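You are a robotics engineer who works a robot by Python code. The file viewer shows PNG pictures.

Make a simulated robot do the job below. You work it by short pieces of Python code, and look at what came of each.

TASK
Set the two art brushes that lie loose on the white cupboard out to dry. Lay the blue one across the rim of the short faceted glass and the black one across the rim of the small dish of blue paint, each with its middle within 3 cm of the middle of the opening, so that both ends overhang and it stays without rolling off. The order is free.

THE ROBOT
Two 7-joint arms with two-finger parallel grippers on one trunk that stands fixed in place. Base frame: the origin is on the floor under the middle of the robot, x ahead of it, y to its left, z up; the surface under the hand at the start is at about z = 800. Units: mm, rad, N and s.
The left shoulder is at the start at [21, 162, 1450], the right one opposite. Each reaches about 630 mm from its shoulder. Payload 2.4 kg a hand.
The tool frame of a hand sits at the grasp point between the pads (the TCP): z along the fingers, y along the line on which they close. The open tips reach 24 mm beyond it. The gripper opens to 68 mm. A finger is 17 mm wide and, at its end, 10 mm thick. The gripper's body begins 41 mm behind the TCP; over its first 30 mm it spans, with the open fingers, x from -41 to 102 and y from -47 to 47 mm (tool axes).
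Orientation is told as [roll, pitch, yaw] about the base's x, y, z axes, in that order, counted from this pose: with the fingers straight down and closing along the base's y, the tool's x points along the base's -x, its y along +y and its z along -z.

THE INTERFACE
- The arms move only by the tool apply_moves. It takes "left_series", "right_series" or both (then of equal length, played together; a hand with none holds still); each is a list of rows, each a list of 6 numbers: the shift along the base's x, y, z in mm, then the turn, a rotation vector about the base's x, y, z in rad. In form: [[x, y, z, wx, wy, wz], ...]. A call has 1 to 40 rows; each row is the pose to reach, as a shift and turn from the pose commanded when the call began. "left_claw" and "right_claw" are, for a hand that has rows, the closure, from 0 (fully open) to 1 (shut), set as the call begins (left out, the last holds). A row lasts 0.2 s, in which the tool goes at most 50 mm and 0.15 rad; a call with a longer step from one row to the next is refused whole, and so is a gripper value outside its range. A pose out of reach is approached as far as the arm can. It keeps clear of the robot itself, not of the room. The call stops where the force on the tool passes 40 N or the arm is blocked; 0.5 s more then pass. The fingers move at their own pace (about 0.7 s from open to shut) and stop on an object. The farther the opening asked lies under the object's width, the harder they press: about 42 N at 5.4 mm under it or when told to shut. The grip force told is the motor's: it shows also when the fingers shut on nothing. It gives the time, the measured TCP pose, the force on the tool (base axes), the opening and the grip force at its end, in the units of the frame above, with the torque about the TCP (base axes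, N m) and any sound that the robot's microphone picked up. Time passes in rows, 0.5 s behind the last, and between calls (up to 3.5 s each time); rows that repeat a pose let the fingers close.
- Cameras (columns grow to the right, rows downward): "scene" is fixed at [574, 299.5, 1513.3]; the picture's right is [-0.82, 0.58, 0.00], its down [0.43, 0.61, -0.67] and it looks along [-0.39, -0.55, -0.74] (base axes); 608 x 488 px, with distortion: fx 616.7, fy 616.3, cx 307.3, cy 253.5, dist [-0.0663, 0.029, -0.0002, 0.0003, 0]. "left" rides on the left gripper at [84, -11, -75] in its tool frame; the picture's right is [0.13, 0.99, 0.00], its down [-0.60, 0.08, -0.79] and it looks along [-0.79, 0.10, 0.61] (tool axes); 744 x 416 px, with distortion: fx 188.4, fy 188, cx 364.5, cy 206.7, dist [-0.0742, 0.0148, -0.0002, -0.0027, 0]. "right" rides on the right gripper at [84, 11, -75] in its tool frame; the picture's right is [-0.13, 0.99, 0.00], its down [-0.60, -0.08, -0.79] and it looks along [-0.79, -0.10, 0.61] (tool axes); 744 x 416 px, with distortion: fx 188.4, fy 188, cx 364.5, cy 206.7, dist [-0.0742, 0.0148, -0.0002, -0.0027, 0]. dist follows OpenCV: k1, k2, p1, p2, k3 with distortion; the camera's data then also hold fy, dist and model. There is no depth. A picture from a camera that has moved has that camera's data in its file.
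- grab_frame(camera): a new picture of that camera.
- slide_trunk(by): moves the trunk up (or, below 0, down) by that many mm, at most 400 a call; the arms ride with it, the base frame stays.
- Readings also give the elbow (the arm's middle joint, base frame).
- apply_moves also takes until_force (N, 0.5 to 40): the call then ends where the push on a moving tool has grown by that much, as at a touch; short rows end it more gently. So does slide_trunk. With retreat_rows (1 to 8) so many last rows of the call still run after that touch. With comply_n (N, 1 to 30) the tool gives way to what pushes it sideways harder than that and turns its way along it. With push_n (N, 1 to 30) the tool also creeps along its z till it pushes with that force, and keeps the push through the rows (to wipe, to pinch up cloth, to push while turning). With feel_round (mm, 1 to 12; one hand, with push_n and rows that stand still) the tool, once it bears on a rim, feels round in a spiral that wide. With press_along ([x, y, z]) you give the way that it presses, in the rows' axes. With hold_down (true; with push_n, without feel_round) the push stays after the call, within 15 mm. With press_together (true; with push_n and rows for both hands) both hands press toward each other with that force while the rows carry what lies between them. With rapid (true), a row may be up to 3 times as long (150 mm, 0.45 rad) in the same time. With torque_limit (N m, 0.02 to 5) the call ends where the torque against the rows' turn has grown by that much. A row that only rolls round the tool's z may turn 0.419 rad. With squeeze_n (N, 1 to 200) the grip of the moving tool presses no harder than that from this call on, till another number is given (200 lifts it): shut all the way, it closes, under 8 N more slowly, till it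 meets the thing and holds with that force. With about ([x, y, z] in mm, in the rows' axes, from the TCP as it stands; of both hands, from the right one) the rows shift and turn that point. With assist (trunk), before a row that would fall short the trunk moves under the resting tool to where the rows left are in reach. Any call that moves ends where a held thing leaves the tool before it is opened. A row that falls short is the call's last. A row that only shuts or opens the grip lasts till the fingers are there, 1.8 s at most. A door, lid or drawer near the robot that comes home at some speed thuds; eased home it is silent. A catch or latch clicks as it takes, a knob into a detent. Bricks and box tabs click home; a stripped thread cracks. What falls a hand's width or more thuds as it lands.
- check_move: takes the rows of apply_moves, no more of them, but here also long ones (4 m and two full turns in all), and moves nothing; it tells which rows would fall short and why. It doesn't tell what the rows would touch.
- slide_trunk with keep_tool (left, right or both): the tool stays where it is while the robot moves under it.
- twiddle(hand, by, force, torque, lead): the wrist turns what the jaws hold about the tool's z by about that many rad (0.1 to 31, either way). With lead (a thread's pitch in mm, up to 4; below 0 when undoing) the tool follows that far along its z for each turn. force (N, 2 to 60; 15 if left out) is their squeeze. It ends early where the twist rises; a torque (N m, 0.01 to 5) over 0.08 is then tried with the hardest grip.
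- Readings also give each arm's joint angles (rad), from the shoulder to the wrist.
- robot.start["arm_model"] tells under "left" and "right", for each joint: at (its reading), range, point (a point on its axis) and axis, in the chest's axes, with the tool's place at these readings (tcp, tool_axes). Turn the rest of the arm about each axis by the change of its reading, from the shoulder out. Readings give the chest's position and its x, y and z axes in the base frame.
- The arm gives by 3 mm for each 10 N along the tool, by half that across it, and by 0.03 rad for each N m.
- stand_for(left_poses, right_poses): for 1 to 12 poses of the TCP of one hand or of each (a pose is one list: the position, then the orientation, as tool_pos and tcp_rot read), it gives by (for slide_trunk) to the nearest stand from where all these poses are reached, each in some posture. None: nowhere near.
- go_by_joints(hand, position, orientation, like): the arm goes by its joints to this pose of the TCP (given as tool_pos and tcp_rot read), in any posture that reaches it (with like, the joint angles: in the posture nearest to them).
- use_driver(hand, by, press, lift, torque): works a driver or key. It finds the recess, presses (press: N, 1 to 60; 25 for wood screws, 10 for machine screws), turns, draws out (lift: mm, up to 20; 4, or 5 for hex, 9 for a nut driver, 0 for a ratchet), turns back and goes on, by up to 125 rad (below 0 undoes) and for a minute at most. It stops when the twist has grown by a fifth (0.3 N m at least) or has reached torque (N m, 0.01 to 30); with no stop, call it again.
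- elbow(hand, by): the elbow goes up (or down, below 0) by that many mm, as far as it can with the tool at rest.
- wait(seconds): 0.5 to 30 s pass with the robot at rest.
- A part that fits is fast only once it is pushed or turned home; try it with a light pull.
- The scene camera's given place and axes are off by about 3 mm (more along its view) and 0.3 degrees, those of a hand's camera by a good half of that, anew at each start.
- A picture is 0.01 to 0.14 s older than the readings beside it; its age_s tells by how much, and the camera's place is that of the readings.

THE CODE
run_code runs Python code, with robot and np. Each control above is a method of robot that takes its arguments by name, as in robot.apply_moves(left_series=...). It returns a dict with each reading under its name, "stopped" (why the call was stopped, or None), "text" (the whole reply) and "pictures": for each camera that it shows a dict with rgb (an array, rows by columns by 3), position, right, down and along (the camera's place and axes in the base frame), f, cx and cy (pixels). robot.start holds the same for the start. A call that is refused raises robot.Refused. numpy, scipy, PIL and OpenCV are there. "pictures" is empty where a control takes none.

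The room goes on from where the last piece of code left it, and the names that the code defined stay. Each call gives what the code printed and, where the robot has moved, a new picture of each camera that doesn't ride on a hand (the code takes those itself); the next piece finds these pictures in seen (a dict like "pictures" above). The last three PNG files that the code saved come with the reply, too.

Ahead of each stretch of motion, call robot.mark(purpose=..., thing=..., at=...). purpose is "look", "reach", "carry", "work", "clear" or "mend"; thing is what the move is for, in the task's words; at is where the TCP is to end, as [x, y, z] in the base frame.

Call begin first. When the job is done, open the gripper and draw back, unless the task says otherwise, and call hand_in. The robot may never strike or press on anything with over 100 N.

Request:
begin()

```text
The code runs in /workdir/runs/start0.
t: 0.0
left_tool_pos: [278.0, -11.8, 1135.0]
left_tcp_rot: [0.002, 0.001, 0.001]
left_ft_force: [0.0, -0.3, 0.5]
left_torque: [0.02, -0.01, 0.02]
left_width: 67.8
left_gripper_force: 0.2
left_joint angles: [0.33, -0.066, -0.684, 1.724, 0.169, -2.012, 0.745]
left_elbow: [117.0, 127.2, 1229.8]
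right_tool_pos: [201.8, -257.8, 1073.4]
right_tcp_rot: [0.0, 0.0, 0.002]
right_ft_force: [0.8, 0.0, 0.2]
right_torque: [0.01, 0.02, 0.0]
right_width: 67.9
right_gripper_force: 0.1
right_joint angles: [-0.246, 0.949, -0.321, 2.018, 0.749, -1.375, 0.553]
right_elbow: [9.7, -353.1, 1302.5]
trunk travel left (down, up): [-662.0, 187.0]
chest position: [4.9, -2.4, 1449.8]
chest axes: [[1.0, 0.0002, -0.0074], [-0.0002, 1.0, 0.002], [0.0074, -0.002, 1.0]]
at 0 s; pictures: scene
```

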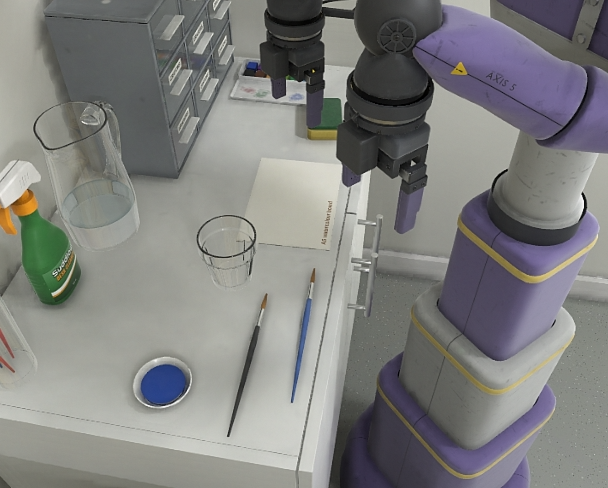

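```python
import numpy as np, cv2
from PIL import Image
print(robot.start.keys())
print({k:v for k,v in robot.start['pictures']['scene'].items() if k!='rgb'})
print(robot.start['arm_model'])
pics={}
for c in ['scene','left','right']:
    r=robot.grab_frame(camera=c)
    p=r['pictures'][c]; pics[c]=p
    print({k:v for k,v in p.items() if k!='rgb'})
    im=Image.fromarray(p['rgb']); im.resize((im.width*2,im.height*2),Image.LANCZOS).save(f'{c}0.png')
```

```text
dict_keys(['stopped', 'text', 't', 'left_tool_pos', 'left_tcp_rot', 'left_ft_force', 'left_torque', 'left_width', 'left_gripper_force', 'left_joint angles', 'left_elbow', 'right_tool_pos', 'right_tcp_rot', 'right_ft_force', 'right_torque', 'right_width', 'right_gripper_force', 'right_joint angles', 'right_elbow', 'trunk travel left (down, up)', 'chest position', 'chest axes', 'pictures', 'arm_model'])
{'position': array([ 574. ,  299.5, 1513.3]), 'right': array([-0.8171,  0.5765,  0.    ]), 'down': array([ 0.4289,  0.6078, -0.6683]), 'along': array([-0.3853, -0.5461, -0.7439]), 'f': 616.7, 'cx': 307.3, 'cy': 253.5, 'fy': 616.3, 'dist': array([-0.0663,  0.029 , -0.0002,  0.0003,  0.    ]), 'model': 'radial', 'age_s': 0.094}
{'left': {'at': [0.32917, -0.06702, -0.68434, 1.72491, 0.16912, -2.01236, 0.74578], 'range': [[-1.15192, 2.96706], [-0.40143, 2.56563], [-2.56563, 2.56563], [0.03491, 2.51327], [-2.86234, 2.86234], [-2.00713, 2.00713], [-3.00197, 3.00197]], 'point': [[16.3, 104.0, 0.1], [16.3, 165.1, 0.0], [39.6, 160.2, -67.7], [112.9, 132.1, -217.9], [170.8, 84.6, -210.4], [270.0, -7.3, -145.1], [270.5, -7.5, -200.1]], 'axis': [[0.0, -1.0, 0.002], [0.9455, 0.0006, 0.3257], [-0.325, 0.0688, 0.9432], [-0.6145, -0.7734, -0.1554], [-0.6604, 0.6121, -0.4349], [-0.6784, -0.7347, -0.0039], [-0.0088, 0.0027, 1.0]], 'slides':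 [False, False, False, False, False, False, False], 'tcp': [271.5, -7.8, -311.1], 'tool_axes': [[-1.0, -0.0002, -0.0088], [-0.0002, 1.0, -0.0028], [0.0088, -0.0027, -1.0]]}, 'right': {'at': [-0.24644, 0.94998, -0.32062, 2.01725, 0.74875, -1.37549, 0.55362], 'range': [[-1.15192, 2.96706], [-0.40143, 2.56563], [-2.56563, 2.56563], [0.03491, 2.51327], [-2.86234, 2.86234], [-2.00713, 2.00713], [-3.00197, 3.00197]], 'point': [[16.3, -98.2, 0.5], [16.3, -159.4, 0.6], [6.2, -217.8, -39.8], [5.2, -349.4, -146.6], [70.6, -330.1, -178.6], [196.1, -252.6, -206.8], [196.6, -252.8, -261.8]], 'axis': [[0.0, -1.0, 0.002], [-0.9704, 0.0005, 0.2414], [-0.1404, -0.8145, -0.5629], [0.4922, -0.5507, 0.6741], [0.8355, 0.5162, -0.1883], [0.5268, -0.8499, 0.0077], [0.0091, -0.0034, -1.0]], 'slides': [False, False, False, False, False, False, False], 'tcp': [197.6, -253.2, -372.8], 'tool_axes': [[-1.0, -0.0014, -0.0091], [-0.0014, 1.0, -0.0034], [0.0091, -0.0034, -1.0]]}}
{'position': array([ 574. ,  299.5, 1513.3]), 'right': array([-0.8171,  0.5765,  0.    ]), 'down': array([ 0.4289,  0.6078, -0.6683]), 'along': array([-0.3853, -0.5461, -0.7439]), 'f': 616.7, 'cx': 307.3, 'cy': 253.5, 'fy': 616.3, 'dist': array([-0.0663,  0.029 , -0.0002,  0.0003,  0.    ]), 'model': 'radial', 'age_s': 0.094}
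{'position': array([ 191.9,  -23.4, 1210.1]), 'right': array([-1.312e-01,  9.914e-01,  9.000e-04]), 'down': array([0.6039, 0.0792, 0.7931]), 'along': array([ 0.7862,  0.1046, -0.6091]), 'f': 188.4, 'cx': 364.5, 'cy': 206.7, 'fy': 188.0, 'dist': array([-0.0742,  0.0148, -0.0002, -0.0027,  0.    ]), 'model': 'radial', 'age_s': 0.079}
{'position': array([ 117.5, -248.9, 1147.8]), 'right': array([ 1.282e-01,  9.917e-01, -8.000e-04]), 'down': array([ 0.6047, -0.0776,  0.7928]), 'along': array([ 0.7861, -0.1021, -0.6096]), 'f': 188.4, 'cx': 364.5, 'cy': 206.7, 'fy': 188.0, 'dist': array([-0.0742,  0.0148, -0.0002, -0.0027,  0.    ]), 'model': 'radial', 'age_s': 0.075}
at 0 s; pictures: scene0.png, left0.png, right0.png
```

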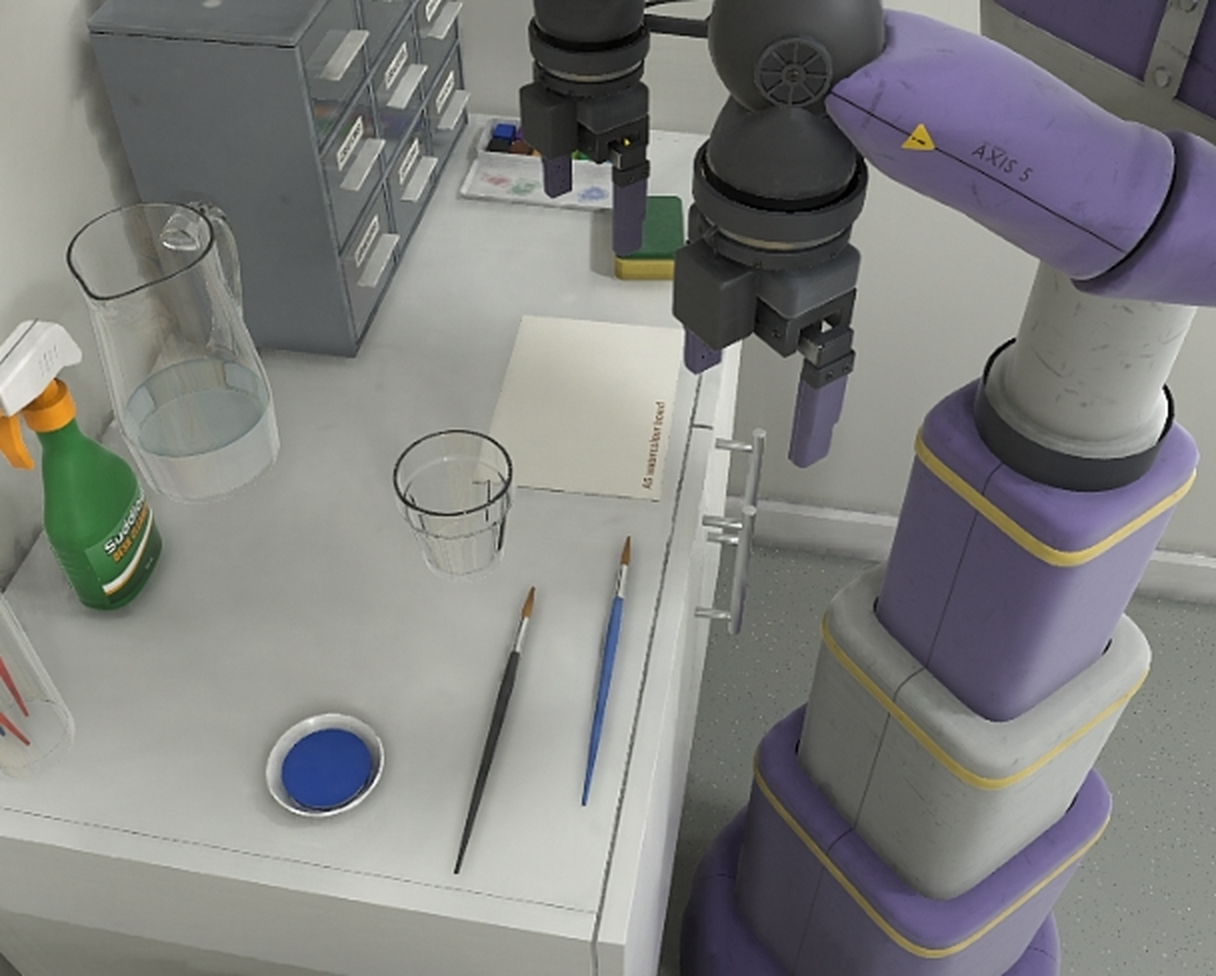

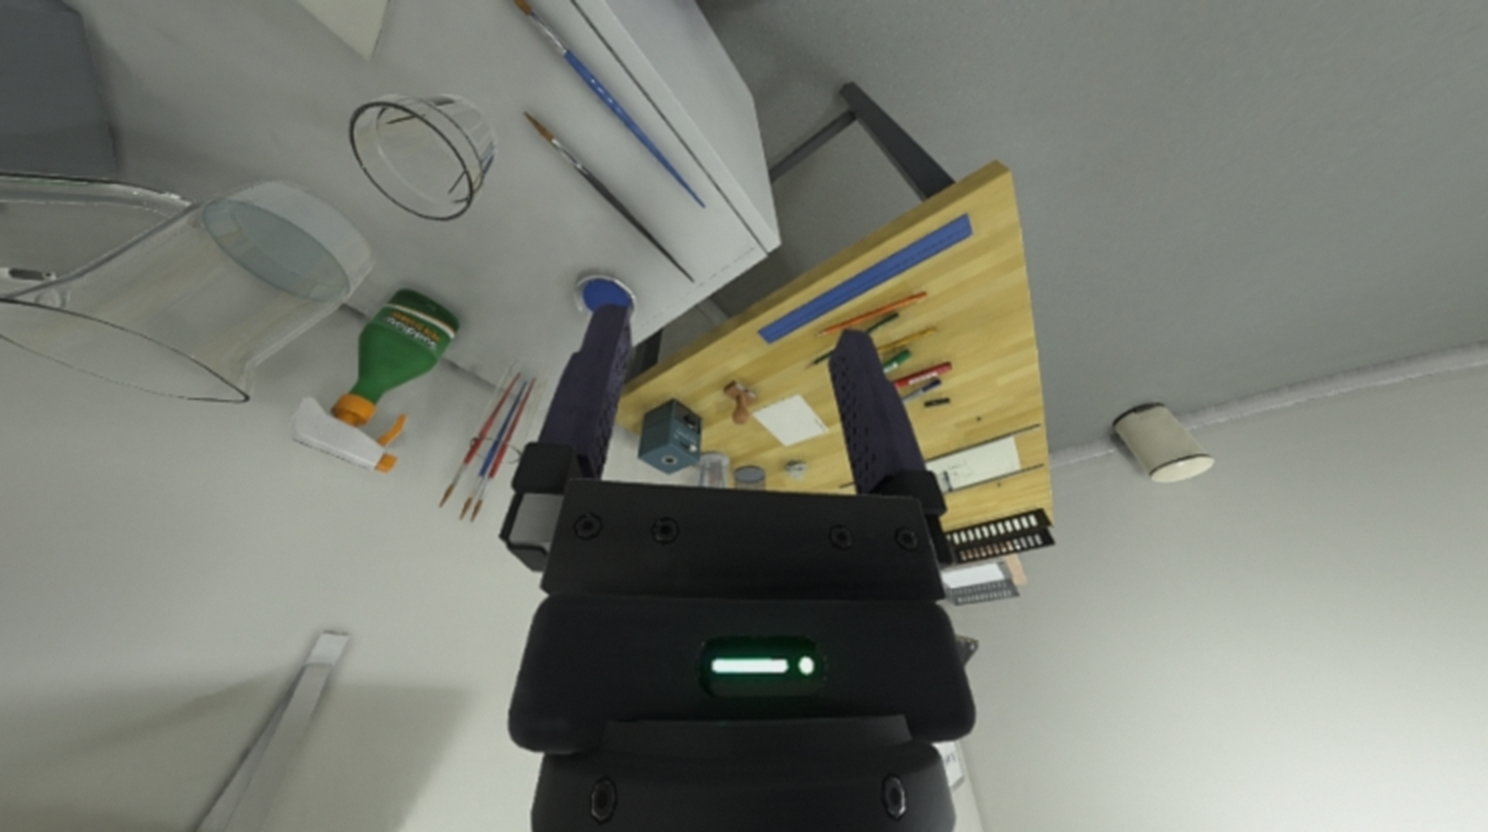

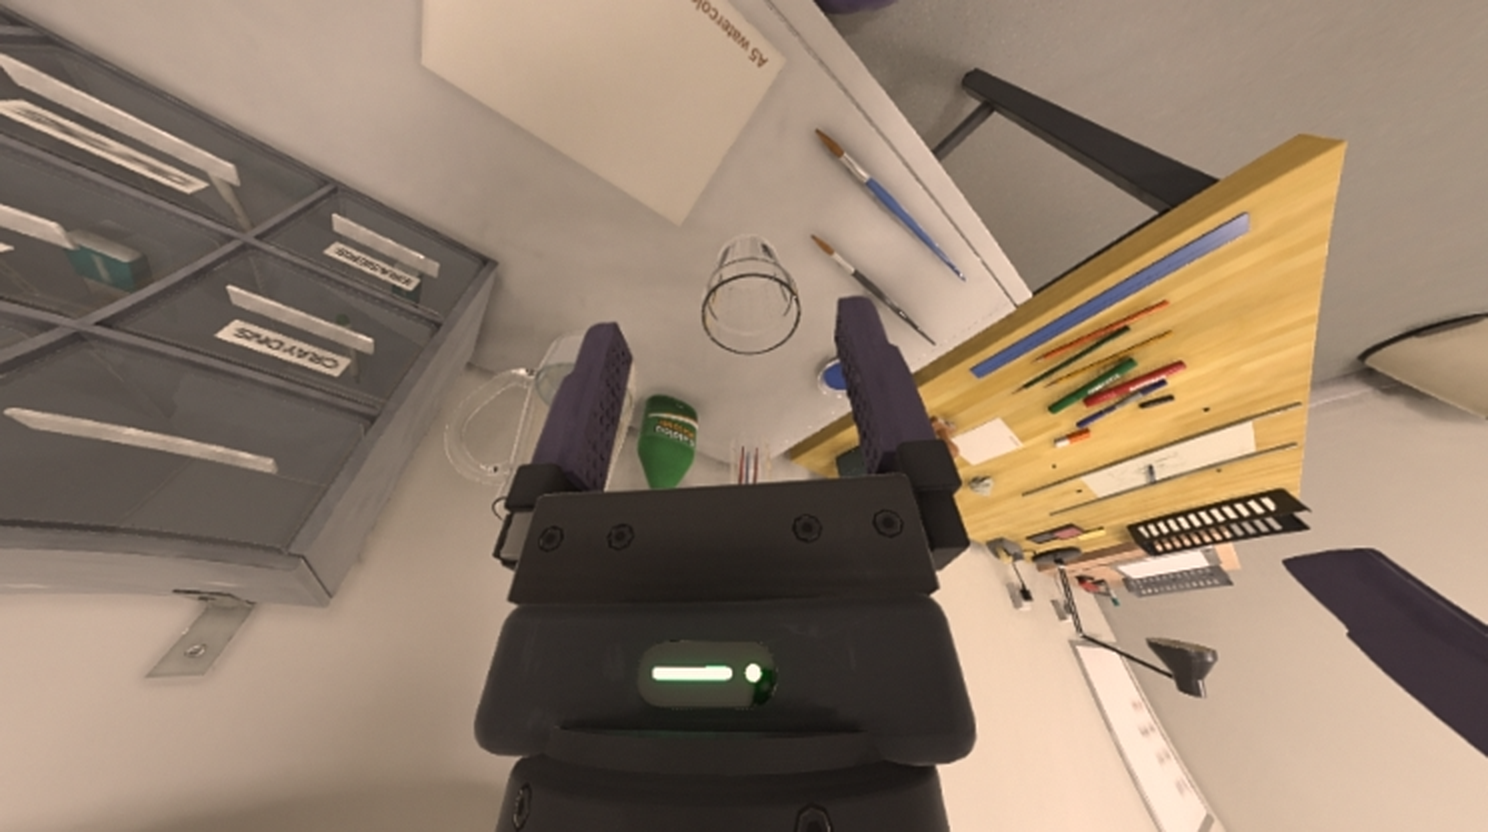

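```python
from PIL import ImageDraw
def crop(p,x0,y0,x1,y1,s,name,marks=(),step=10):
    im=Image.fromarray(p['rgb'] if isinstance(p,dict) else p).crop((x0,y0,x1,y1)).resize(((x1-x0)*s,(y1-y0)*s),Image.BICUBIC)
    d=ImageDraw.Draw(im)
    for x in range((x0//step+1)*step,x1,step):
        X=(x-x0+0.5)*s; d.line([(X,0),(X,8)],fill=(255,0,0)); d.text((X+2,8),str(x),fill=(255,0,0))
    for y in range((y0//step+1)*step,y1,step):
        Y=(y-y0+0.5)*s; d.line([(0,Y),(8,Y)],fill=(255,0,0)); d.text((10,Y-5),str(y),fill=(255,0,0))
    for m in marks:
        X=(m[0]-x0+0.5)*s;Y=(m[1]-y0+0.5)*s
        d.ellipse([X-1.5,Y-1.5,X+1.5,Y+1.5],fill=(255,0,0))
    im.save(name)
def K(p): return np.array([[p['f'],0,p['cx']],[0,p['fy'],p['cy']],[0,0,1.]])
def ray(p,uv):
    n=cv2.undistortPointsIter(np.array([[uv]],float),K(p),np.array(p['dist'],float),None,None,(3,100,1e-9))[0,0]
    d=n[0]*p['right']+n[1]*p['down']+p['along']; return d/np.linalg.norm(d)
def proj(p,X):
    X=np.atleast_2d(np.array(X,float))-p['position']
    C=np.stack([X@p['right'],X@p['down'],X@p['along']],1)
    return cv2.projectPoints(C,np.zeros(3),np.zeros(3),K(p),np.array(p['dist'],float))[0][:,0]
def onz(p,uv,z):
    d=ray(p,uv); return p['position']+d*(z-p['position'][2])/d[2]
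def tri(obs):
    A=np.zeros((3,3));b=np.zeros(3)
    for p,uv in obs:
        d=ray(p,uv);M=np.eye(3)-np.outer(d,d);A+=M;b+=M@p['position']
    X=np.linalg.solve(A,b)
    return X,[np.round(proj(p,X)[0]-uv,1) for p,uv in obs]
crop(pics['scene'],120,200,340,450,5,'a.png')
crop(pics['left'],165,0,385,170,6,'b.png')
crop(pics['right'],330,50,510,210,7,'c.png')
```

```text
at 0 s; pictures: a.png, b.png, c.png
```

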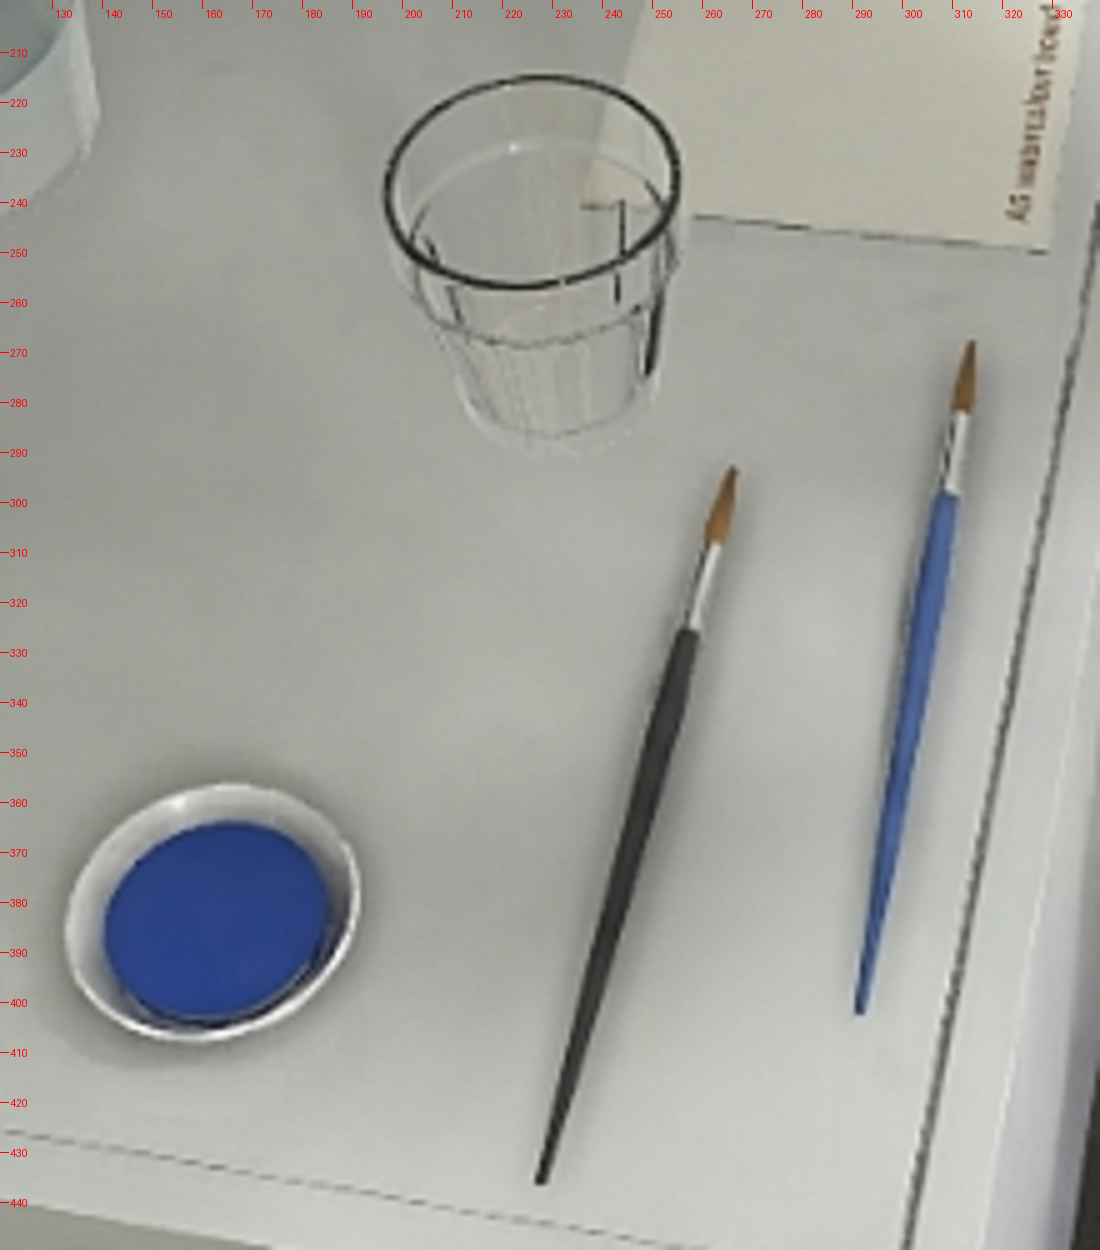

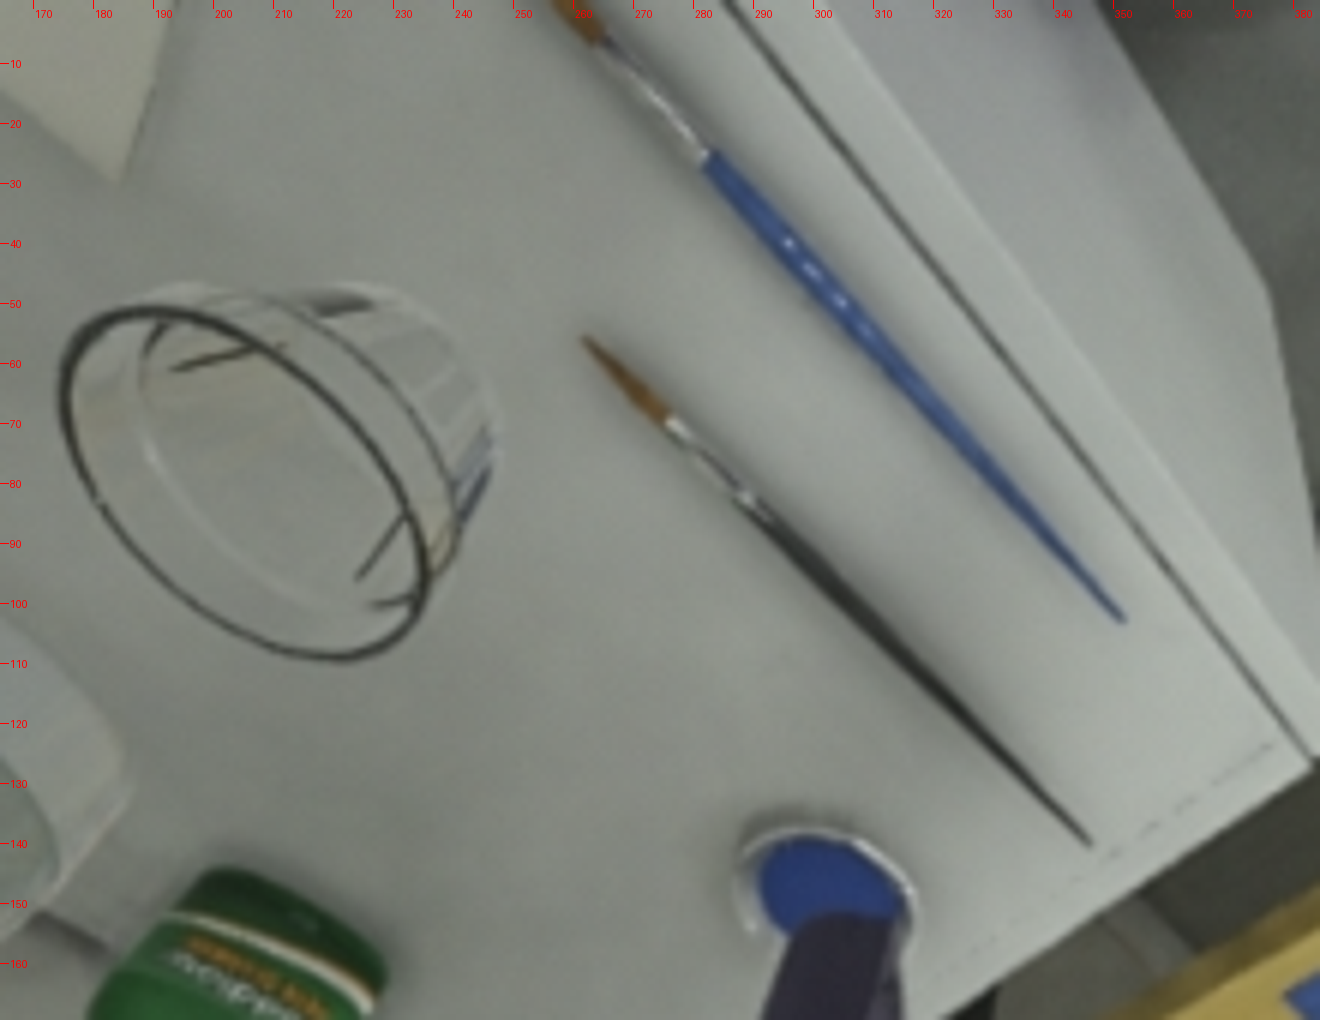

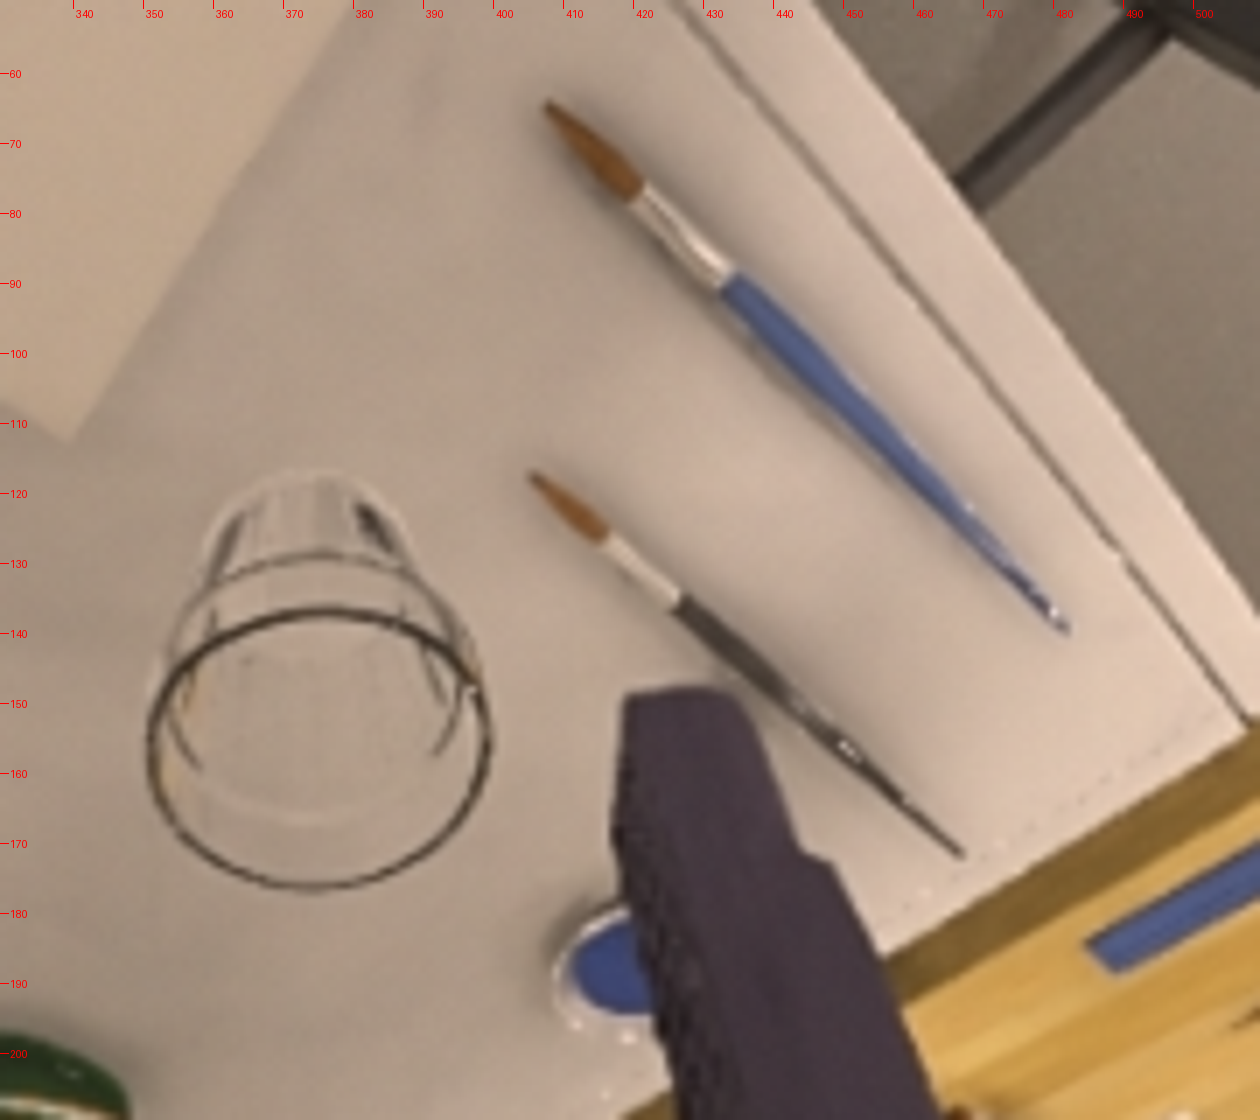

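```python
S,L,Rr=pics['scene'],pics['left'],pics['right']
def a(x,y): return np.array([120+x/5-.5,200+y/5-.5])
def b(x,y): return np.array([165+x/6-.5,0+y/6-.5])
def c(x,y): return np.array([330+x/7-.5,50+y/7-.5])
pts={
'blue_tip':[(S,a(972,340)),(Rr,c(545,101))],
'blue_f1':[(S,a(961,411)),(L,b(599,39)),(Rr,c(637,194))],
'blue_f2':[(S,a(948,491)),(L,b(707,156)),(Rr,c(728,281))],
'blue_end':[(S,a(860,1015)),(L,b(1126,624)),(Rr,c(1068,633))],
'blk_tip':[(S,a(735,466)),(L,b(582,336)),(Rr,c(529,472))],
'blk_f1':[(S,a(714,543)),(L,b(668,420)),(Rr,c(605,536))],
'blk_f2':[(S,a(689,629)),(L,b(755,505)),(Rr,c(678,600))],
'blk_end':[(S,a(540,1186)),(L,b(1093,847)),(Rr,c(965,858))],
'paper':[(S,a(581,206)),(L,b(120,186)),(Rr,c(72,445))],
}
P={}
for k,o in pts.items():
    X,e=tri(o);P[k]=X;print(k,X.round(1),e)
print(np.linalg.norm(P['blue_tip']-P['blue_end']),np.linalg.norm(P['blk_tip']-P['blk_end']))
from scipy.optimize import least_squares
rim=[(S,a(*q)) for q in [(387,190),(540,76),(678,180),(520,287),(430,267),(620,262),(440,108),(640,108)]]+\
 [(L,b(*q)) for q in [(64,390),(150,311),(300,375),(424,570),(340,658),(180,598),(100,500),(380,465)]]+\
 [(Rr,c(*q)) for q in [(152,750),(325,611),(489,740),(315,888),(200,657),(440,650),(190,843),(440,845)]]
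def fitc(rim,x0,zfix=None):
    def res(v):
        z=v[2] if zfix is None else zfix
        return [np.linalg.norm(onz(p,uv,z)[:2]-v[:2])-v[3] for p,uv in rim]
    s=least_squares(res,x0);return s.x.round(1),s.fun.round(1)
print(fitc(rim,[350,-200,880,40]))
dish=[(S,a(*q)) for q in [(66,930),(230,783),(361,890),(195,1042),(120,825),(320,808),(310,995),(100,1005)]]+\
 [(L,b(*q)) for q in [(733,880),(800,826),(870,848),(917,910),(750,930)]]+[(Rr,c(*q)) for q in [(553,975),(575,930),(615,908),(575,1025)]]
print(fitc(dish,[450,-100,820,35]))
```

```text
blue_tip [ 212.4 -194.1  800.2] [array([0.6, 0.1]), array([-0.4,  0.5])]
blue_f1 [ 233.5 -171.8  802.4] [array([-0. ,  0.4]), array([-0.6, -1.4]), array([0. , 0.8])]
blue_f2 [ 254.3 -148.4  803.7] [array([0.2, 0.4]), array([-0.5, -0.8]), array([-0. ,  0.6])]
blue_end [369.  -26.2 798. ] [array([0. , 0.5]), array([-0.3, -0.6]), array([0.1, 0.5])]
blk_tip [ 299.8 -194.3  800.9] [array([-0.5,  0.5]), array([-0.7, -1.4]), array([0.4, 0.7])]
blk_f1 [ 320.1 -172.9  802.2] [array([-0.2,  0.5]), array([-0.6, -1. ]), array([0.2, 0.6])]
blk_f2 [ 342.3 -150.1  803.2] [array([0.2, 0.9]), array([-0.9, -0.9]), array([0.3, 0.6])]
blk_end [460.5 -32.3 799. ] [array([0. , 0.5]), array([-0.3, -0.5]), array([0.1, 0.4])]
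paper [ 279.7 -316.8  794.6] [array([-0.3, -0. ]), array([-0.2, -0.8]), array([0.1, 0.4])]
229.55126689514452 228.15329442546377
(array([ 323.8, -256.4,  885.5,   41.3]), array([-2.1,  0.1,  1.4, -0.6, -0.4,  1.2, -1.8, -0. , -1.3, -1.4, -1.4,
        1.1,  1.5,  2.6, -0.5, -1.6,  0.8,  1.5, -0.5, -0.2,  1.3,  0.3,
        0.6, -0.5]))
(array([ 493.1, -143. ,  810.6,   38. ]), array([-0.5,  0.3,  0.8,  0.4, -0.3,  1.1,  0.2, -0.9, -2.1, -3.3, -2.4,
        1.7,  0.2, -0.1,  2.5,  1.5,  0.9]))
at 0 s; pictures: none, as the robot has not moved
```

```python
def sf(**k):
    try:
        r=robot.stand_for(**k); return r['text']
    except robot.Refused as e: return 'REF '+str(e)
for h in ['left','right']:
    for n,p in dict(blue=[286,-115,823,0,0,0.82],blk=[376,-118,823,0,0,0.79],glass=[324,-256,912,0,0,0.82],glass0=[324,-256,912,0,0,0.0],dish=[493,-143,842,0,0,0.79],dish0=[493,-143,842,0,0,0.0],disht=[493,-143,842,0,-0.25,0.0]).items():
        print(h,n,sf(**{h+'_poses':[p]}))
```

```text
left blue by: -400.0
left blk by: -500.0
left glass by: None
left glass0 by: None
left dish by: None
left dish0 by: None
left disht by: None
right blue by: -200.0
right blk by: -400.0
right glass by: -200.0
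right glass0 by: -200.0
right dish by: -500.0
right dish0 by: -500.0
right disht by: -500.0
at 0 s; pictures: scene
```

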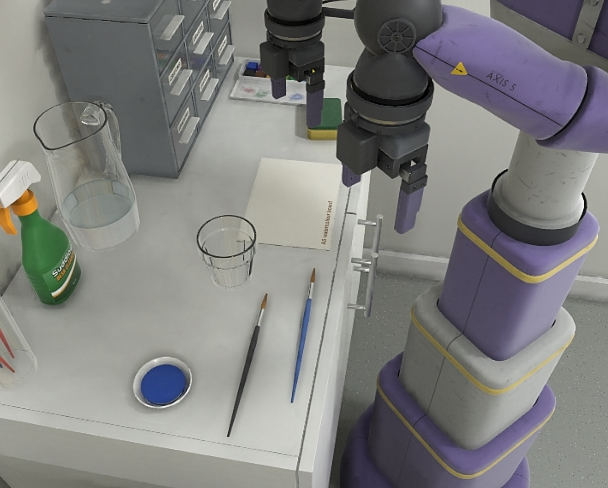

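```python
from scipy.spatial.transform import Rotation as Rot
AM=robot.start['arm_model']
def fk(h,q):
    m=AM[h];T=np.eye(4);pts=[]
    for i in range(7):
        p=np.array(m['point'][i]);ax=np.array(m['axis'][i]);ax=ax/np.linalg.norm(ax)
        pts.append(T[:3,:3]@p+T[:3,3])
        R=Rot.from_rotvec(ax*(q[i]-m['at'][i])).as_matrix()
        E=np.eye(4);E[:3,:3]=R;E[:3,3]=p-R@p
        T=T@E
    return T[:3,:3]@np.array(m['tcp'])+T[:3,3],T[:3,:3]@np.array(m['tool_axes']).T,np.array(pts)
q=np.array(AM['right']['at'])
for e in [0.035,0.2,0.4,0.6,0.8,1.0,1.5,2,2.5]:
    qq=q.copy();qq[3]=e;_,_,p=fk('right',qq);print(e,np.linalg.norm(p[5]-p[1]).round(1))
for x in [380,400,420,440,460,480,500,520]:
    print(x,[sf(right_poses=[[x,-143,842,0,pt,0]])[4:] for pt in [0,-0.15,-0.3,-0.45,-0.6]])
print(robot.check_move(right_series=[[84,143,-250,0,0,0.82]])['text'])
print(robot.check_move(right_series=[[280,115,-230,0,0,0.0]])['text'])
```

```text
0.035 460.8
0.2 462.9
0.4 461.2
0.6 454.9
0.8 444.1
1.0 428.8
1.5 372.4
2 293.0
2.5 195.5
380 ['-300.0', '-300.0', '-300.0', '-300.0', '-200.0']
400 ['-400.0', '-300.0', '-300.0', '-300.0', '-300.0']
420 ['-400.0', '-400.0', '-300.0', '-300.0', '-300.0']
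440 ['-500.0', '-400.0', '-400.0', '-300.0', '-300.0']
460 ['-500.0', '-500.0', '-400.0', '-400.0', '-300.0']
480 ['-500.0', '-500.0', '-500.0', '-400.0', '-400.0']
500 ['-500.0', '-500.0', '-500.0', '-500.0', '-400.0']
520 ['None', '-500.0', '-500.0', '-500.0', '-500.0']
right hand would fall short: row 1 (row 1: the arm is stretched; short by 81.0 mm and 0.227 rad; the last pose is in reach with the trunk moved by -150.0 mm; with assist the robot looks for a place from which the rows are in reach)
right hand would fall short: row 1 (row 1: the arm is stretched; short by 187.0 mm and 0.0 rad; the last pose is in reach with the trunk moved by -400.0 mm; with assist the robot looks for a place from which the rows are in reach)
at 0 s; pictures: scene
```

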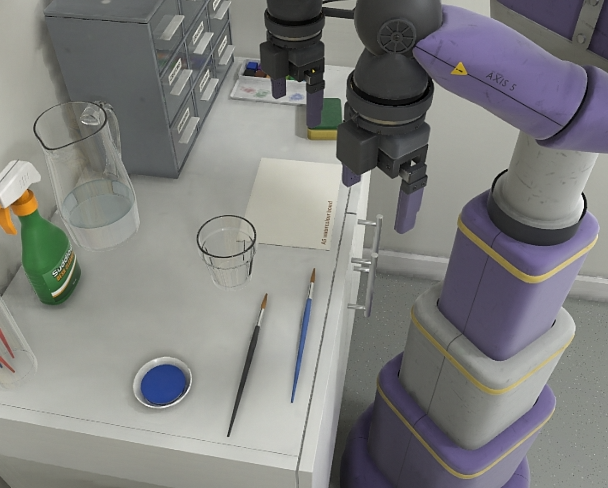

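```python
import re,time
p0=np.array(robot.start['right_tool_pos'])
def cm(p,rv=(0,0,0)):
    t=robot.check_move(right_series=[list(np.array(p)-p0)+list(rv)])['text']
    m=re.search(r'trunk moved by (-?[\d.]+)',t)
    return m.group(1) if m else ('ok' if 'short' not in t else 'X')
t0=time.time()
for z in [950,842,700,550,400]:
    print(z,[(x,cm([x,-162,z])) for x in [300,350,400,430,460,480,500,530,560]],round(time.time()-t0))
```

```text
950 [(300, 'ok'), (350, '-100.0'), (400, '-150.0'), (430, '-200.0'), (460, '-300.0'), (480, '-250.0'), (500, '-300.0'), (530, 'X'), (560, 'X')] 3
842 [(300, '-150.0'), (350, '-200.0'), (400, '-250.0'), (430, '-300.0'), (460, '-350.0'), (480, '-400.0'), (500, '-350.0'), (530, '-500.0'), (560, 'X')] 6
700 [(300, '-250.0'), (350, '-300.0'), (400, '-350.0'), (430, '-400.0'), (460, '-450.0'), (480, '-500.0'), (500, '-550.0'), (530, '-500.0'), (560, '-600.0')] 9
550 [(300, '-400.0'), (350, '-450.0'), (400, '-500.0'), (430, '-500.0'), (460, '-550.0'), (480, '-600.0'), (500, '-600.0'), (530, '-650.0'), (560, '-650.0')] 12
400 [(300, '-550.0'), (350, '-550.0'), (400, '-600.0'), (430, '-650.0'), (460, '-650.0'), (480, '-650.0'), (500, '-650.0'), (530, 'X'), (560, 'X')] 16
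at 0 s; pictures: scene
```

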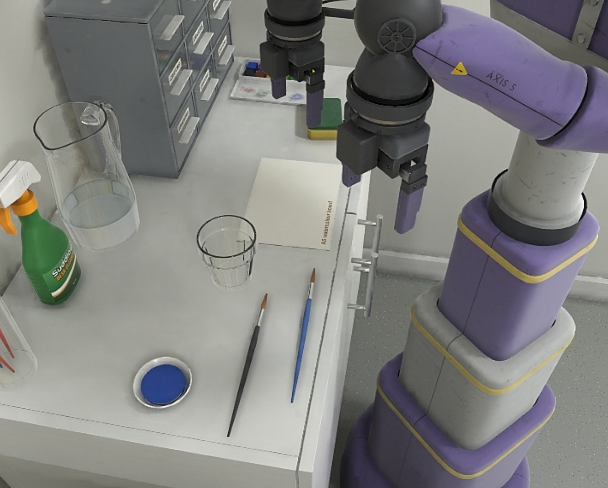

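```python
for p in [[430,-162,842],[460,-162,842],[480,-162,842],[500,-162,842],[530,-162,842],[560,-162,700],[400,-162,400],[300,-162,950],[350,-162,950],[480,-162,1284],[500,-162,1284],[540,-162,1284]]:
    print(p,robot.check_move(right_series=[list(np.array(p)-p0)+[0,0,0]])['text'])
```

```text
[430, -162, 842] right hand would fall short: row 1 (row 1: the arm is stretched; short by 149.0 mm and 0.0 rad; the last pose is in reach with the trunk moved by -300.0 mm; with assist the robot looks for a place from which the rows are in reach)
[460, -162, 842] right hand would fall short: row 1 (row 1: the arm is stretched; short by 170.0 mm and 0.0 rad; the last pose is in reach with the trunk moved by -350.0 mm; with assist the robot looks for a place from which the rows are in reach)
[480, -162, 842] right hand would fall short: row 1 (row 1: the arm is stretched; short by 185.0 mm and 0.0 rad; the last pose is in reach with the trunk moved by -400.0 mm; with assist the robot looks for a place from which the rows are in reach)
[500, -162, 842] right hand would fall short: row 1 (row 1: the arm is stretched; short by 200.0 mm and 0.0 rad; the last pose is in reach with the trunk moved by -350.0 mm; with assist the robot looks for a place from which the rows are in reach)
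[530, -162, 842] right hand would fall short: row 1 (row 1: the arm is stretched; short by 225.0 mm and 0.0 rad; the last pose is in reach with the trunk moved by -500.0 mm; with assist the robot looks for a place from which the rows are in reach)
[560, -162, 700] right hand would fall short: row 1 (row 1: the arm is stretched; short by 341.0 mm and 0.0 rad; the last pose is in reach with the trunk moved by -600.0 mm; with assist the robot looks for a place from which the rows are in reach)
[400, -162, 400] right hand would fall short: row 1 (row 1: the arm is stretched; short by 518.0 mm and 0.0 rad; the last pose is in reach with the trunk moved by -600.0 mm; with assist the robot looks for a place from which the rows are in reach)
[300, -162, 950] every row is in reach
[350, -162, 950] right hand would fall short: row 1 (row 1: the arm is stretched; short by 8.0 mm and 0.0 rad; the last pose is in reach with the trunk moved by -100.0 mm; with assist the robot looks for a place from which the rows are in reach)
[480, -162, 1284] every row is in reach
[500, -162, 1284] right hand would fall short: row 1 (row 1: the arm is stretched; short by 19.0 mm and 0.0 rad; no clear posture reaches the last pose from here; it does with the tool turned by [0.367, -0.367, 0.0] rad about the base axes; with assist the robot looks for a place from which the rows are in reach)
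[540, -162, 1284] right hand would fall short: row 1 (row 1: the arm is stretched; short by 68.0 mm and 0.0 rad; no clear posture reaches the last pose from here; with assist the robot looks for a place from which the rows are in reach)
at 0 s; pictures: scene
```

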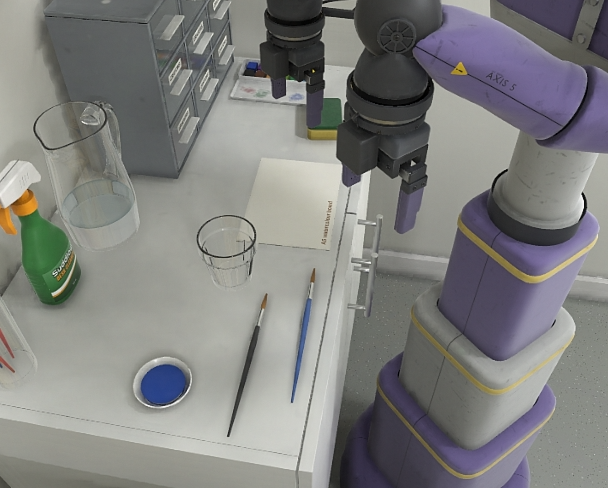

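```python
def h(x,y): return np.array([x/2-.25,y/2-.25])
ob={
'desk_near_left_top':[(L,h(1012,171)),(Rr,h(1345,141))],
'desk_far':[(L,h(1052,520)),(Rr,h(1300,490))],
'ruler_end':[(L,h(969,224)),(Rr,h(1249,222))],
'ruler_end2':[(L,h(763,337)),(Rr,h(973,372))],
'desk foot':[(L,h(848,85)),(Rr,h(972,70))],
'cup_corner':[(S,h(625,945)),(L,h(780,245))],
'drawer_bottom':[(S,h(355,356)),(L,h(117,172)),(Rr,h(497,262))],
'drawer_top':[(S,h(297,40)),(Rr,h(303,557))],
'drawer_top_back':[(S,h(92,28)),(Rr,h(328,603))],
'jug spout':[(S,h(90,297)),(L,h(247,400))],
'paper2':[(S,h(658,500)),(Rr,h(785,62))],
'paper3':[(S,h(524,316)),(Rr,h(421,64))],
}
for k,o in ob.items():
    X,e=tri(o);print(k,X.round(1),e)
for uv in [h(625,945),h(712,425),h(0,835),h(35,740),h(110,580),h(205,450)]:
    print(onz(S,uv,797).round(0))
crop(S,250,40,450,250,5,'a.png')
crop(L,240,130,490,280,5,'b.png')
crop(Rr,240,130,490,280,5,'c.png')
```

```text
desk_near_left_top [297.3 323.7 738.2] [array([ 0.4, -0.4]), array([-1.1,  0.7])]
desk_far [1267.9 1305.9  725.8] [array([ 0.8, -1.9]), array([-1. ,  2.4])]
ruler_end [358.9 301.6 750.6] [array([ 0.4, -0.5]), array([-0.8,  0.6])]
ruler_end2 [587.8  85.2 738.2] [array([ 0.2, -0.4]), array([-0.2,  0.4])]
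desk foot [351.2 310.9 -17. ] [array([ 0.6, -1.1]), array([-0.6,  1.3])]
cup_corner [400.7  63.5 797.9] [array([-0.3, -0.1]), array([ 0.1, -0.1])]
drawer_bottom [ 306.4 -462.8  866.5] [array([ -5.4, -13.7]), array([-15.1, -47.5]), array([15. , 26.4])]
drawer_top [ 283.7 -502.6 1094. ] [array([-0. , -0.5]), array([ 0.7, -0.5])]
drawer_top_back [ 395.2 -614.5 1094.4] [array([-0.2, -2.2]), array([ 2.1, -1.6])]
jug spout [ 488.1 -423.1 1008.8] [array([0. , 0.1]), array([-0.1,  0. ])]
paper2 [ 169.2 -215.3  794.2] [array([ 0.1, -0. ]), array([-0.1,  0.1])]
paper3 [ 131.9 -475.2  790.3] [array([-0.9, -0.6]), array([ 0.8, -1.2])]
[400.  63. 797.]
[  84. -255.  797.]
[ 687. -223.  797.]
[ 646. -280.  797.]
[ 554. -385.  797.]
[ 442. -472.  797.]
at 0 s; pictures: a.png, b.png, c.png
```

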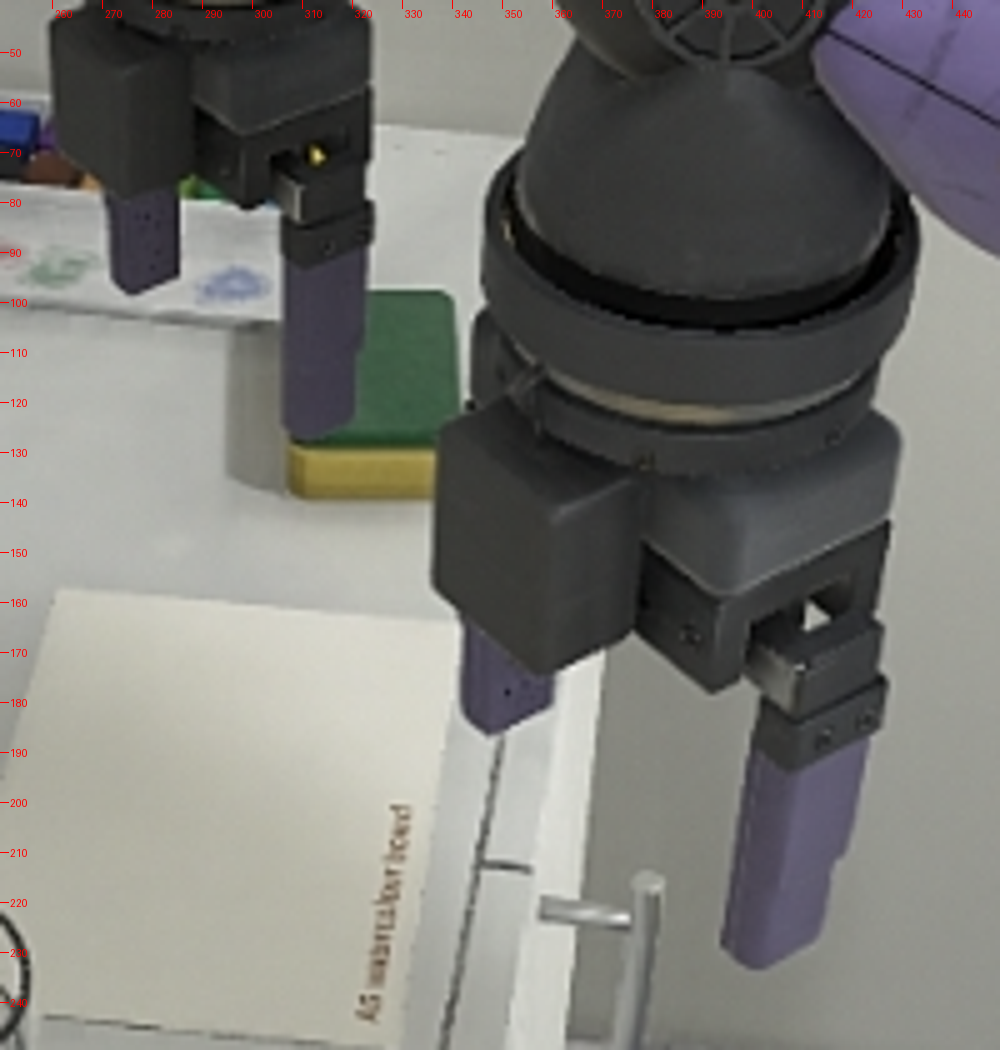

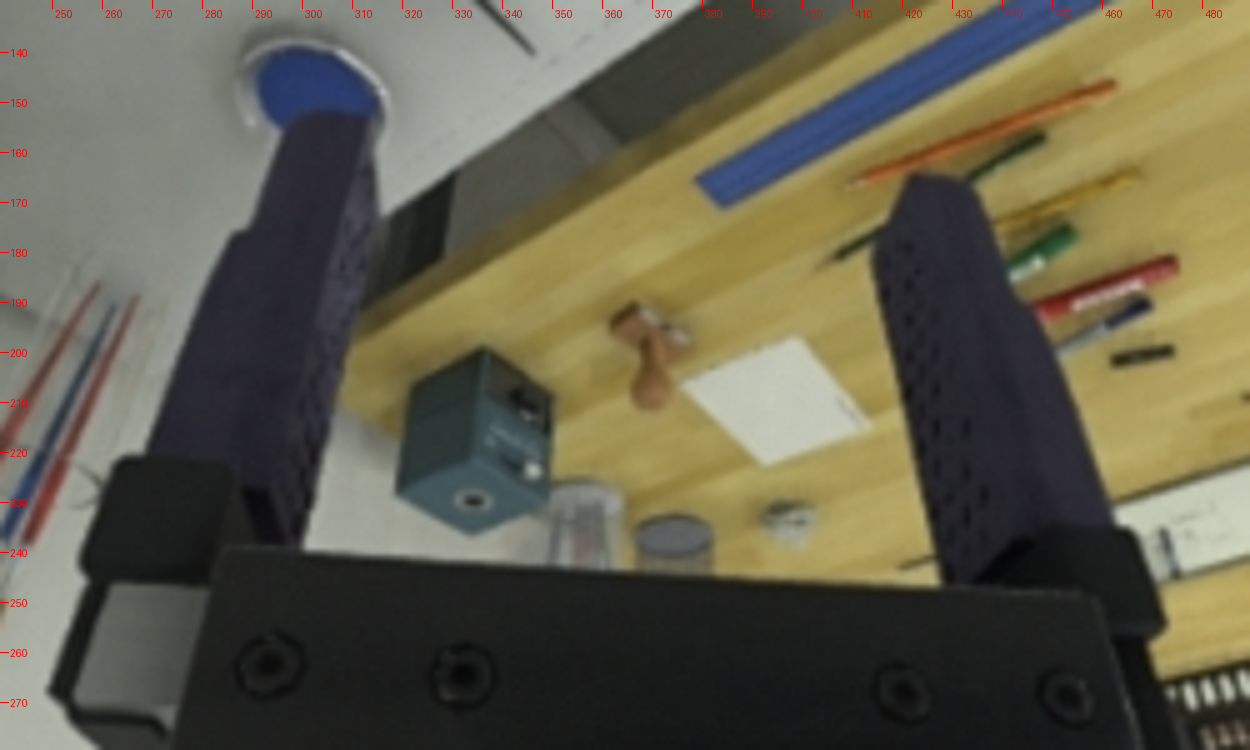

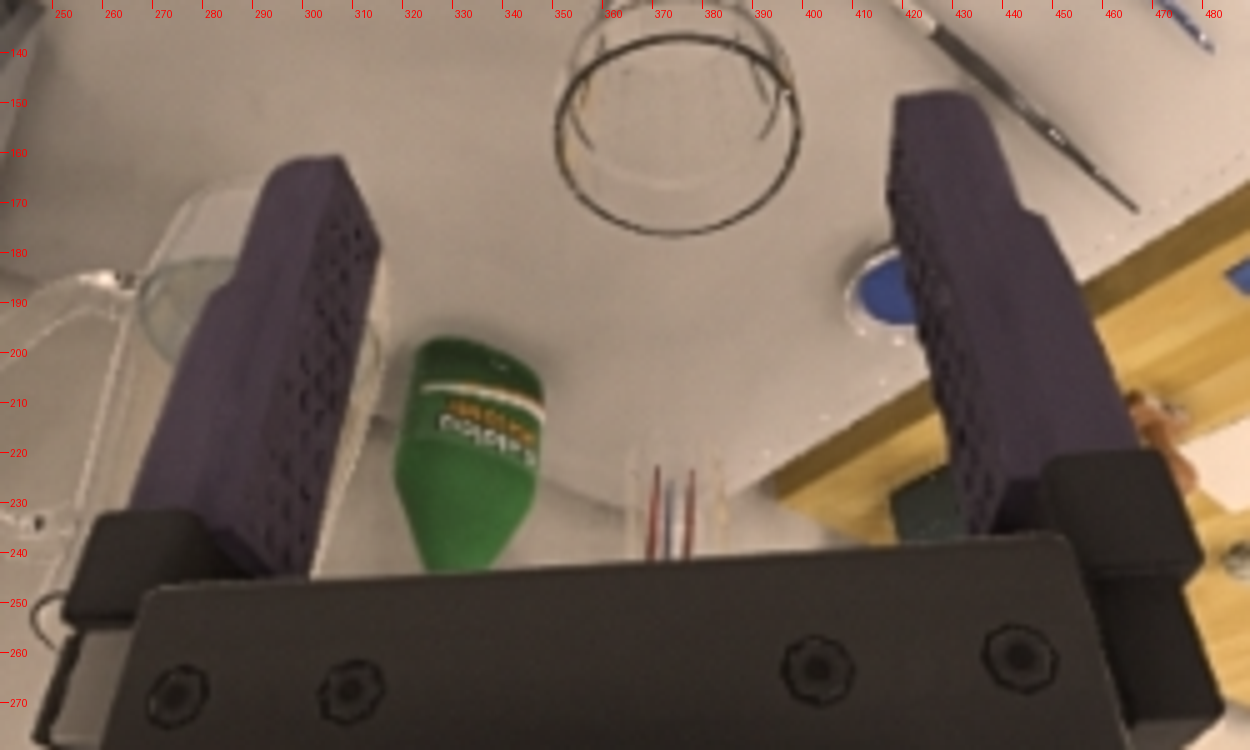

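```python
def ease(n):
    t=np.arange(1,n+1)/n; return (1-np.cos(np.pi*t))/2
def line(d,n): return [list(map(float,np.array(d,float)*s)) for s in ease(n)]
ub=(P['blue_end']-P['blue_tip']);ub/=np.linalg.norm(ub)
gb=P['blue_tip']+ub*105
yb=np.arctan2(ub[1],ub[0]);print(gb,yb)
Lrows=line([-98,232,40,0,0,0],11)
Rrows=line([gb[0]-p0[0],gb[1]-p0[1],0,0,0,yb-0.002],11)
print(robot.check_move(left_series=Lrows,right_series=Rrows)['text'])
```

```text
[ 283.99695936 -117.29507141  799.19687751] 0.8200237077761118
every row is in reach
at 0 s; pictures: scene
```

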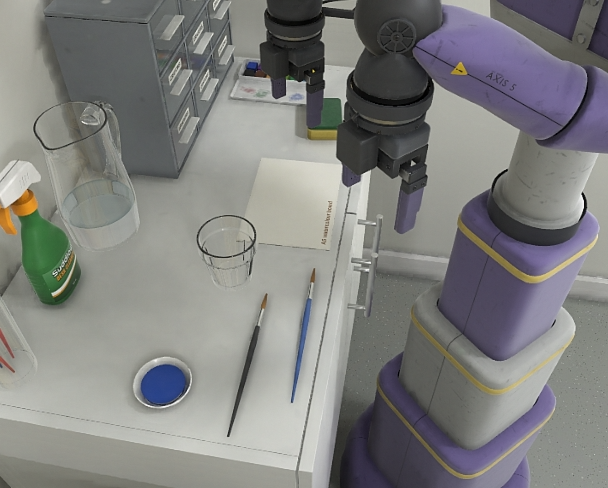

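```python
robot.mark(purpose='reach',thing='blue brush',at=[284,-117,821])
r=robot.apply_moves(left_series=Lrows,right_series=Rrows,right_claw=0.5)
print(r['text'])
R1=robot.grab_frame(camera='right')['pictures']['right']
L1=robot.grab_frame(camera='left')['pictures']['left']
def big(p,n,s=2):
    im=Image.fromarray(p['rgb']); im.resize((im.width*s,im.height*s),Image.LANCZOS).save(n)
big(R1,'a.png');big(L1,'b.png')
```

```text
t: 3.3
left_tool_pos: [175.8, 221.0, 1175.3]
left_tcp_rot: [0.0, 0.001, 0.001]
left_ft_force: [-0.6, -0.3, -0.2]
left_torque: [0.01, -0.04, 0.0]
left_width: 67.8
left_gripper_force: 0.0
left_joint angles: [0.099, 1.401, -0.667, 2.51, 1.002, -1.391, 1.058]
left_elbow: [46.2, 394.9, 1396.4]
right_tool_pos: [282.8, -115.9, 1072.8]
right_tcp_rot: [0.0, 0.004, 0.818]
right_ft_force: [0.1, -0.4, 0.1]
right_torque: [-0.02, 0.01, 0.04]
right_width: 33.9
right_gripper_force: 0.1
right_joint angles: [0.365, 0.518, -0.826, 1.744, 0.609, -1.611, -0.023]
right_elbow: [115.1, -262.7, 1255.5]
left joints allow a turn about the tool's z of: [4.014, -2.443]
right joints allow a turn about the tool's z of: [3.142, -3.316]
trunk travel left (down, up): [-662.0, 187.0]
chest position: [4.3, 2.4, 1449.1]
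chest axes: [[1.0, 0.0, -0.0073], [0.0, 1.0, -0.0008], [0.0073, 0.0008, 1.0]]
at 3 s; pictures: scene, a.png, b.png
```

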